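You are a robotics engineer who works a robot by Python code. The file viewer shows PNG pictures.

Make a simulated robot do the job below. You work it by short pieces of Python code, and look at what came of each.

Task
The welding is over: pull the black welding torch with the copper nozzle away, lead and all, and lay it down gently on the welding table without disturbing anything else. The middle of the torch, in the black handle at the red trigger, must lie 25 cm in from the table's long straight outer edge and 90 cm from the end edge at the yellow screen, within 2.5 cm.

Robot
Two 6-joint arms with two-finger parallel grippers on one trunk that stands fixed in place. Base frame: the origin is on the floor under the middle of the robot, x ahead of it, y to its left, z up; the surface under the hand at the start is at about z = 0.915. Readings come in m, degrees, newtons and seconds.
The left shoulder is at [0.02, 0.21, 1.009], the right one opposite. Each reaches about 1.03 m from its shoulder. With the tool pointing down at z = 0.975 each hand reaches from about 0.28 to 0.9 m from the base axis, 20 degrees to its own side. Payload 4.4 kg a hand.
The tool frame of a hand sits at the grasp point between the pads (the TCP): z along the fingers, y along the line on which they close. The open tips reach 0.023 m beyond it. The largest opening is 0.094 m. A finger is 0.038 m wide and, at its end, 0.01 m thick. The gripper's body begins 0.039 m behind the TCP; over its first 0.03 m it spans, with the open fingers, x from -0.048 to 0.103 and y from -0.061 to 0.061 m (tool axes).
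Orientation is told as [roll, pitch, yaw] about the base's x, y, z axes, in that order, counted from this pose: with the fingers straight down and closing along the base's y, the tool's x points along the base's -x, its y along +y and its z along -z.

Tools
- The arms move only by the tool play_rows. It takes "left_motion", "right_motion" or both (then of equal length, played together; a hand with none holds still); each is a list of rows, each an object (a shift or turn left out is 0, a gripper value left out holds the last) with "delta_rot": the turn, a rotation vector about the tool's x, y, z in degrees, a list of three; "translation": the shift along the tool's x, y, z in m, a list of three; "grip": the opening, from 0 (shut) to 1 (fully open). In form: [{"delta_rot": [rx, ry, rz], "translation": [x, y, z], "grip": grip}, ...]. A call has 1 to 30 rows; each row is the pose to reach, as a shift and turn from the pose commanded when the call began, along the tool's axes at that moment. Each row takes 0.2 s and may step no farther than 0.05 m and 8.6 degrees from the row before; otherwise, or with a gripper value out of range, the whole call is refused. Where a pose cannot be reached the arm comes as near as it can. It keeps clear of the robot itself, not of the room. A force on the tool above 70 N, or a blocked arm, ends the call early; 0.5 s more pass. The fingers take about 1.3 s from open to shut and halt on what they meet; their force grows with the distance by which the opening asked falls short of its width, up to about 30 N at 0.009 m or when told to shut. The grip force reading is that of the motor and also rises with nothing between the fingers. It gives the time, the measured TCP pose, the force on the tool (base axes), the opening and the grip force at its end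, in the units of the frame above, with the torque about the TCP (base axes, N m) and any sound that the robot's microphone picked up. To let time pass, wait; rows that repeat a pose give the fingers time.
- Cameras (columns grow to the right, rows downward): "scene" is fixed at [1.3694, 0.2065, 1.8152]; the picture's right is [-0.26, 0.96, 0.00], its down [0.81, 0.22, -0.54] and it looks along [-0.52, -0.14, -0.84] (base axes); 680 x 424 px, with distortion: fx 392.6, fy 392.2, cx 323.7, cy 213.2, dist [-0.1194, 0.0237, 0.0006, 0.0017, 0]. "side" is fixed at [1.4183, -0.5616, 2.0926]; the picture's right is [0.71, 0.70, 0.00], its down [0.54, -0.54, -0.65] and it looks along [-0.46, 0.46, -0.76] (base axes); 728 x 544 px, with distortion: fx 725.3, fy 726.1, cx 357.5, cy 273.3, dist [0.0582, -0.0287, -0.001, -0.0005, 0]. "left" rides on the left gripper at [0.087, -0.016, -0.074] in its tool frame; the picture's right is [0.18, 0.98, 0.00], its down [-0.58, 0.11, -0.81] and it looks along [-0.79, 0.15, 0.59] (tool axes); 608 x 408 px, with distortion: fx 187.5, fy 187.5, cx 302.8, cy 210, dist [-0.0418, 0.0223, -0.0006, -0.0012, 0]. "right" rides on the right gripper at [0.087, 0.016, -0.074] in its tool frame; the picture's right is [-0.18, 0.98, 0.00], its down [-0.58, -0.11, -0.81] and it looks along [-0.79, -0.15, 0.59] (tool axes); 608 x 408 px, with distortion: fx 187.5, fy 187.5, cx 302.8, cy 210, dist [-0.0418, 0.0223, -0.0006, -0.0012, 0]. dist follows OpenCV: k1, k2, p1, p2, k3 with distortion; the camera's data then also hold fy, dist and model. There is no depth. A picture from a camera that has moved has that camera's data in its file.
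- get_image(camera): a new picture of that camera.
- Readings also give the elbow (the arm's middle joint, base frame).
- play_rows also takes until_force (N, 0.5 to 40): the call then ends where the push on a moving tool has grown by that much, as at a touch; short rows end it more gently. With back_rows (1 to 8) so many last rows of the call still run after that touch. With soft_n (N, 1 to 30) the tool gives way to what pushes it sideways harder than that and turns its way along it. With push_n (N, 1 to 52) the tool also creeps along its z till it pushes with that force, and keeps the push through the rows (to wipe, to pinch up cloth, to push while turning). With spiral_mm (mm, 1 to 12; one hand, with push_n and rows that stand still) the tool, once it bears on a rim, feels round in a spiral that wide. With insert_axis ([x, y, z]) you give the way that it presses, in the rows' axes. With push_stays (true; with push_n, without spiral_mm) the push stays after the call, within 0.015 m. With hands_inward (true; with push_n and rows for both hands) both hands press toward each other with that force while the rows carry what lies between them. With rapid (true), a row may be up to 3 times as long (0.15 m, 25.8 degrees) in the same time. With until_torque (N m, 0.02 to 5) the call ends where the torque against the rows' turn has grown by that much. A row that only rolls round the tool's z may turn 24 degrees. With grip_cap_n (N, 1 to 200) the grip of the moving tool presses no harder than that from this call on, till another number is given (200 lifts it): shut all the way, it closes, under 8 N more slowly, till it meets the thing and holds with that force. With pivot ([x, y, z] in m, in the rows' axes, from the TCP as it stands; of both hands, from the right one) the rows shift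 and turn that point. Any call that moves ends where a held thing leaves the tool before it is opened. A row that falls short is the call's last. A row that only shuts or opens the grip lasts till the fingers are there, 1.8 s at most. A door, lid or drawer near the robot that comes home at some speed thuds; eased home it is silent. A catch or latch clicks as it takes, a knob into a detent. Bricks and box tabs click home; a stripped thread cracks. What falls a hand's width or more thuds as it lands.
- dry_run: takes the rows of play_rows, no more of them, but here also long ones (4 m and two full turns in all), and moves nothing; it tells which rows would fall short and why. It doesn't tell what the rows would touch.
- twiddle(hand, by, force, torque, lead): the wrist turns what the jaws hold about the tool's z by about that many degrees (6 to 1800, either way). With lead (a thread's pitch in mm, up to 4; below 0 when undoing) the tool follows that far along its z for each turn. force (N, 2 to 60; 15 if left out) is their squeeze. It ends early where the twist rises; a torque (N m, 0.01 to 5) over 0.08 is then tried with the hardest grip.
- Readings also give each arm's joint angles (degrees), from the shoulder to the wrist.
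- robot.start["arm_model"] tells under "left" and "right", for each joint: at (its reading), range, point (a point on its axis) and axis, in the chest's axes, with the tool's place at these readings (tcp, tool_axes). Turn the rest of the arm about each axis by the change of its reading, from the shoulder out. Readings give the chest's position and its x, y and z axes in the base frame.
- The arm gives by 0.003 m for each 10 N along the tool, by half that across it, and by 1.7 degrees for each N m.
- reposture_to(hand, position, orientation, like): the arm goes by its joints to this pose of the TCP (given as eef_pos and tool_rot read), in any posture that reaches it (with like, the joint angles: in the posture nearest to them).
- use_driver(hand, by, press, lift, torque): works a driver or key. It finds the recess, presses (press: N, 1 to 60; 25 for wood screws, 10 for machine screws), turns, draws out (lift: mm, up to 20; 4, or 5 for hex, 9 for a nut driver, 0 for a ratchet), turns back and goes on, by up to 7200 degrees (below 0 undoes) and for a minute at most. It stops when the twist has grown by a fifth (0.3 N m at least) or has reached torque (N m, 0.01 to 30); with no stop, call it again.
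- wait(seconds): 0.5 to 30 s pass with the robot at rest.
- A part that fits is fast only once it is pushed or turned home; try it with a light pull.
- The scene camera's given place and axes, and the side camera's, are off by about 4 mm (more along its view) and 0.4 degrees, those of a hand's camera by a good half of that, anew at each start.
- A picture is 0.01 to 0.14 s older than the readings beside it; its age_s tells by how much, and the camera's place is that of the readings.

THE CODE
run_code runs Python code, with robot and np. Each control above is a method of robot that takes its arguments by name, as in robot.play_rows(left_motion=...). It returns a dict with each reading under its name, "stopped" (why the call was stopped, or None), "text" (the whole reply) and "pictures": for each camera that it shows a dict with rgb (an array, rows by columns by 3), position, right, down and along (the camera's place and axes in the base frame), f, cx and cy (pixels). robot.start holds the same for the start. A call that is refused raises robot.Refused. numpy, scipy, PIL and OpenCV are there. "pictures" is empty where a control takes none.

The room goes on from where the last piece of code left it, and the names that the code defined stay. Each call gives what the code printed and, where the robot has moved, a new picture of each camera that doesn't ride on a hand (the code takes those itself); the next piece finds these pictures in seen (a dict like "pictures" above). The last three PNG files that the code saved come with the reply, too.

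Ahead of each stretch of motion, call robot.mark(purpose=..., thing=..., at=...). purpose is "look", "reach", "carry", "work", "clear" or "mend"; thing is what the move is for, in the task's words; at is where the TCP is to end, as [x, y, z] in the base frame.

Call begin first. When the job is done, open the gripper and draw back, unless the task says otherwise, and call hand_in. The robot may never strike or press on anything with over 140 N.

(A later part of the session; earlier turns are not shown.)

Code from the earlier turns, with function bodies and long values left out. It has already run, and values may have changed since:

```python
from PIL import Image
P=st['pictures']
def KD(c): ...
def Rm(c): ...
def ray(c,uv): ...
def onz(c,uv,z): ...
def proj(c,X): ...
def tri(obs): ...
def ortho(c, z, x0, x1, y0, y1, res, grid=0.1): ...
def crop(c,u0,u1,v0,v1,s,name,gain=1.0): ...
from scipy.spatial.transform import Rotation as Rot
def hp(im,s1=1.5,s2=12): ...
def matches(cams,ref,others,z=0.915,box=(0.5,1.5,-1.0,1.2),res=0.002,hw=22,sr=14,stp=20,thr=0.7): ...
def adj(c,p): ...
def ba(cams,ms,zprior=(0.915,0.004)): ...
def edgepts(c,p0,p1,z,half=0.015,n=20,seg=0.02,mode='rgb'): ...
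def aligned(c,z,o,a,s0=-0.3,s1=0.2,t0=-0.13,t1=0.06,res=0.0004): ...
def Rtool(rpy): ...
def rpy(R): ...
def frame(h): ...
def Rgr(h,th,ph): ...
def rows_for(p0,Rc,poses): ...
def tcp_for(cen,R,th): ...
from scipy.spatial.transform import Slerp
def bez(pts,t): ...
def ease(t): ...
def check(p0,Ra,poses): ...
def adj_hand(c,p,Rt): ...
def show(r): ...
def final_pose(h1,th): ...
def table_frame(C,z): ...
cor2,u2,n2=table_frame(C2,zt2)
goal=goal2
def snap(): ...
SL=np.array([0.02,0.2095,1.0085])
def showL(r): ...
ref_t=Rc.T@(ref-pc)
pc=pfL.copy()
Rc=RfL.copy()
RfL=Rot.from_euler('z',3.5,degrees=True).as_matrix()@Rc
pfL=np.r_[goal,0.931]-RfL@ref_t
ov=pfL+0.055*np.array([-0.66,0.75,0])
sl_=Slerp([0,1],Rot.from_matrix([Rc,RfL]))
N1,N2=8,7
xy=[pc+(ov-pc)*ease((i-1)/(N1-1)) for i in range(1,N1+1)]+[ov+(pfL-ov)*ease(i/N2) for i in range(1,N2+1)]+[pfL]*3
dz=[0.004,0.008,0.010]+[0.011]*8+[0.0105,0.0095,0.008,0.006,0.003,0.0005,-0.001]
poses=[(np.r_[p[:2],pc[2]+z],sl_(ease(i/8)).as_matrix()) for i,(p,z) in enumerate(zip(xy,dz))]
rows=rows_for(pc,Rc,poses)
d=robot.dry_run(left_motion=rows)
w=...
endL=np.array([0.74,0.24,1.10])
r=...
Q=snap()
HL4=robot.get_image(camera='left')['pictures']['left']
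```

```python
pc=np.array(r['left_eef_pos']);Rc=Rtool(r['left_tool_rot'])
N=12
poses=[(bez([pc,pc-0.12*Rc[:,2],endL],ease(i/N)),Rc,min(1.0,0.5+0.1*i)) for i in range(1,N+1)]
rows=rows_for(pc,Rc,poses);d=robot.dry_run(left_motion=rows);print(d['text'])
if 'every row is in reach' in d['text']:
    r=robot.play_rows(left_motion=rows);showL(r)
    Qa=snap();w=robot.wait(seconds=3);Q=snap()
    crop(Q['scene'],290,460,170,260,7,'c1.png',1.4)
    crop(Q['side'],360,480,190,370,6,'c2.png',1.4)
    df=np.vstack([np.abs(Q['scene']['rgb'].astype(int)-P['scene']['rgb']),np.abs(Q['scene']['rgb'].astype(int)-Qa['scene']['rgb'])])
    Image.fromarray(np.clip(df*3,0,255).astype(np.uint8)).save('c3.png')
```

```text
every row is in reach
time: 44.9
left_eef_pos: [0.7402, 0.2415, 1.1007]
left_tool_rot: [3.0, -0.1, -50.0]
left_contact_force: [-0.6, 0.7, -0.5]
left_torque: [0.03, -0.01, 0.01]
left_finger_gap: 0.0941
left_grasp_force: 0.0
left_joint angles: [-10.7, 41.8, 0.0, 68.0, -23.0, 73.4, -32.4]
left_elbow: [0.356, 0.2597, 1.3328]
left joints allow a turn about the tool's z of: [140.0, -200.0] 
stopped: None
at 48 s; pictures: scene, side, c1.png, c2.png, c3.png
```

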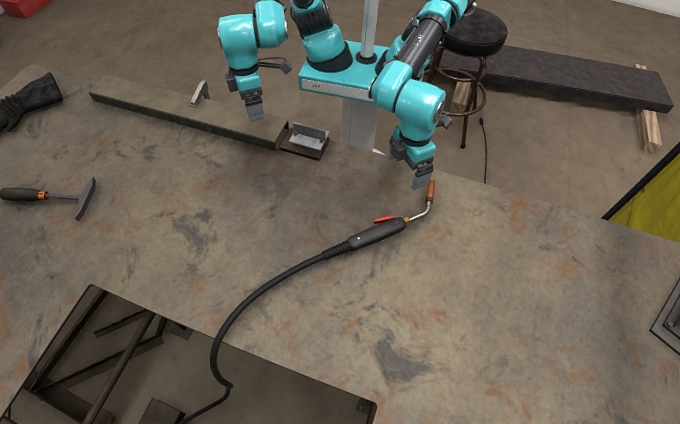

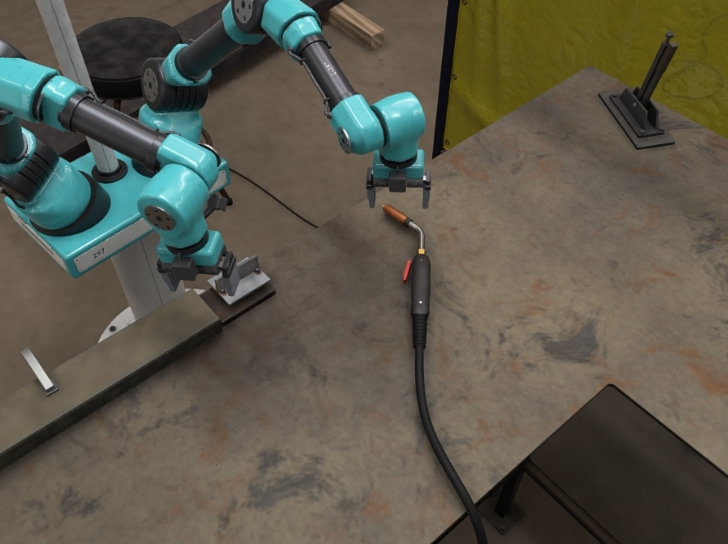

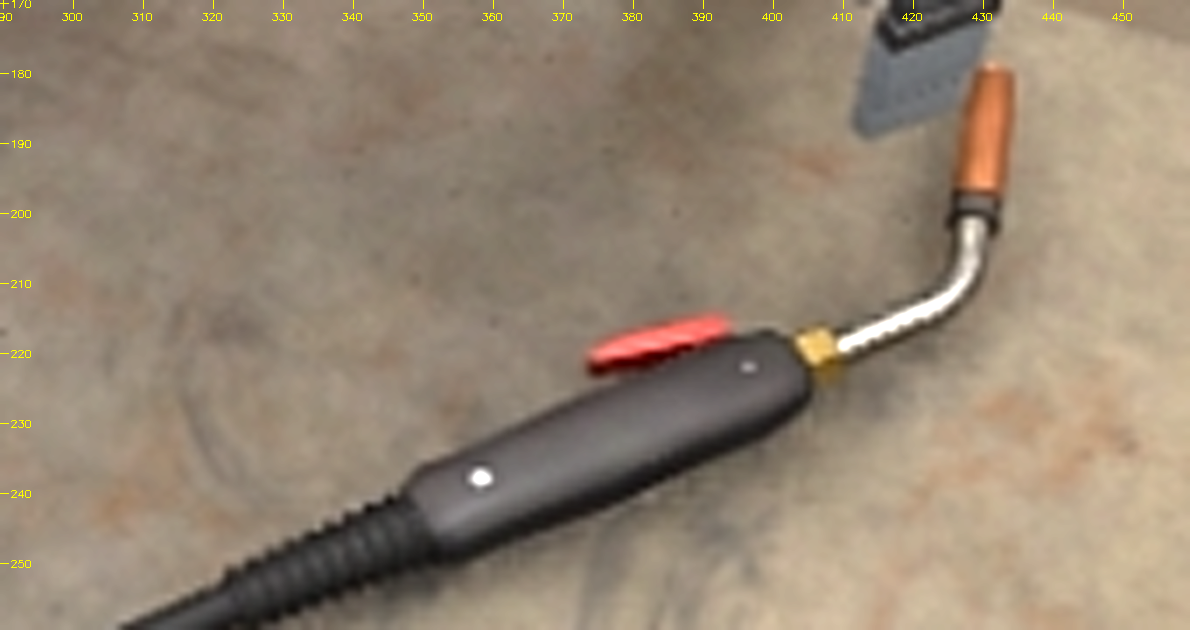

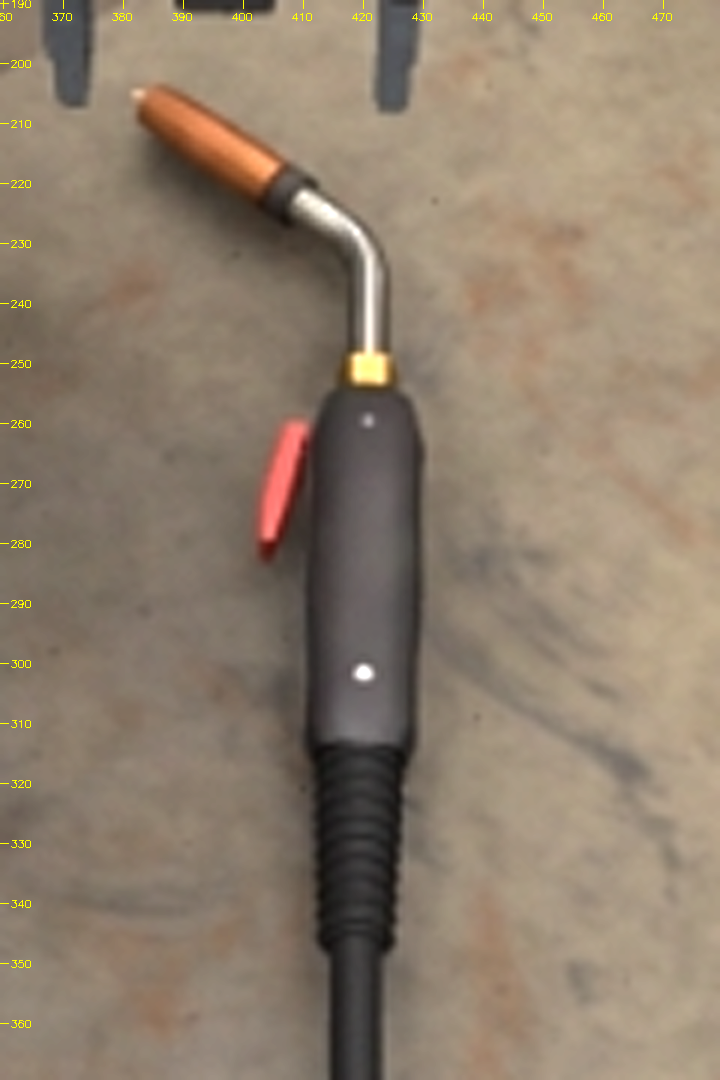

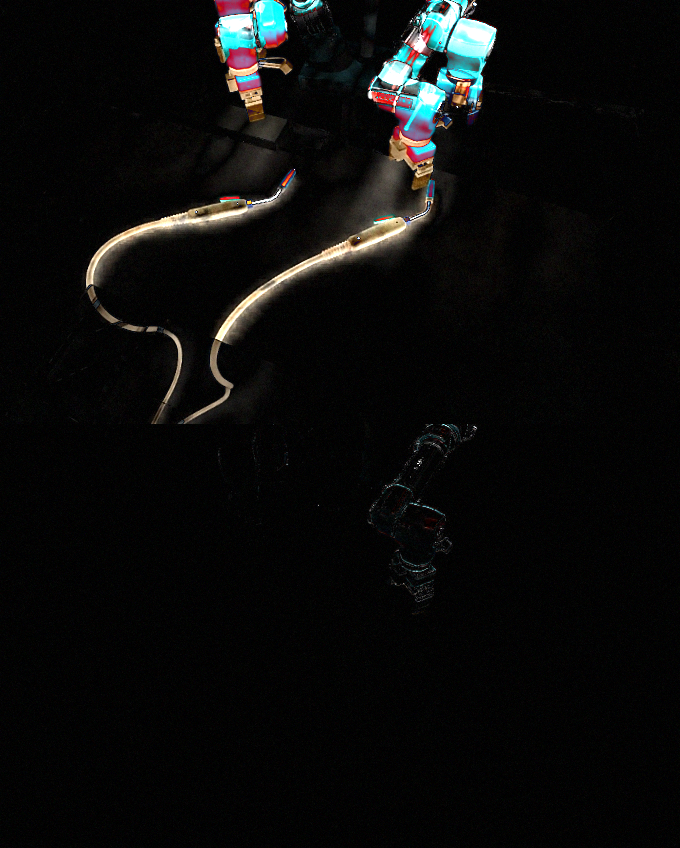

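```python
rF,e1_=tri([(Q['scene'],np.array((396.5,221.9))),(Q['side'],np.array((420.9,259.6)))]);rR,e2_=tri([(Q['scene'],np.array((358.3,237.7))),(Q['side'],np.array((420.1,301.6)))])
print(rF,rR,e1_,e2_)
aa=(rF-rR);aa[2]=0;aa/=np.linalg.norm(aa);nn=np.array([aa[1],-aa[0],0]);nutn=rF+0.031*aa
for nm,(s,t) in {'handle axis at trigger':(-0.052,0),'estimated balance point':(-0.068,-0.006),'handle side at trigger':(-0.052,-0.02)}.items():
    p=(nutn+s*aa+t*nn)[:2];print(nm,'from long edge %.3f, from end edge %.3f, off %.3f'%((p-cor2)@n2,(cor2-p)@u2,np.linalg.norm(p-goal)))
```

```text
[0.80921617 0.24754903 0.94820091] [0.88121219 0.16214467 0.94852942] [array([ 0. , -0.1]), array([0.1, 0.1])] [array([-0.,  0.]), array([-0., -0.])]
handle axis at trigger from long edge 0.256, from end edge 0.888, off 0.013
estimated balance point from long edge 0.263, from end edge 0.903, off 0.013
handle side at trigger from long edge 0.242, from end edge 0.902, off 0.009
at 48 s; pictures: none, as the robot has not moved
```

Request:
hand_in()

```text
Handed in.
```

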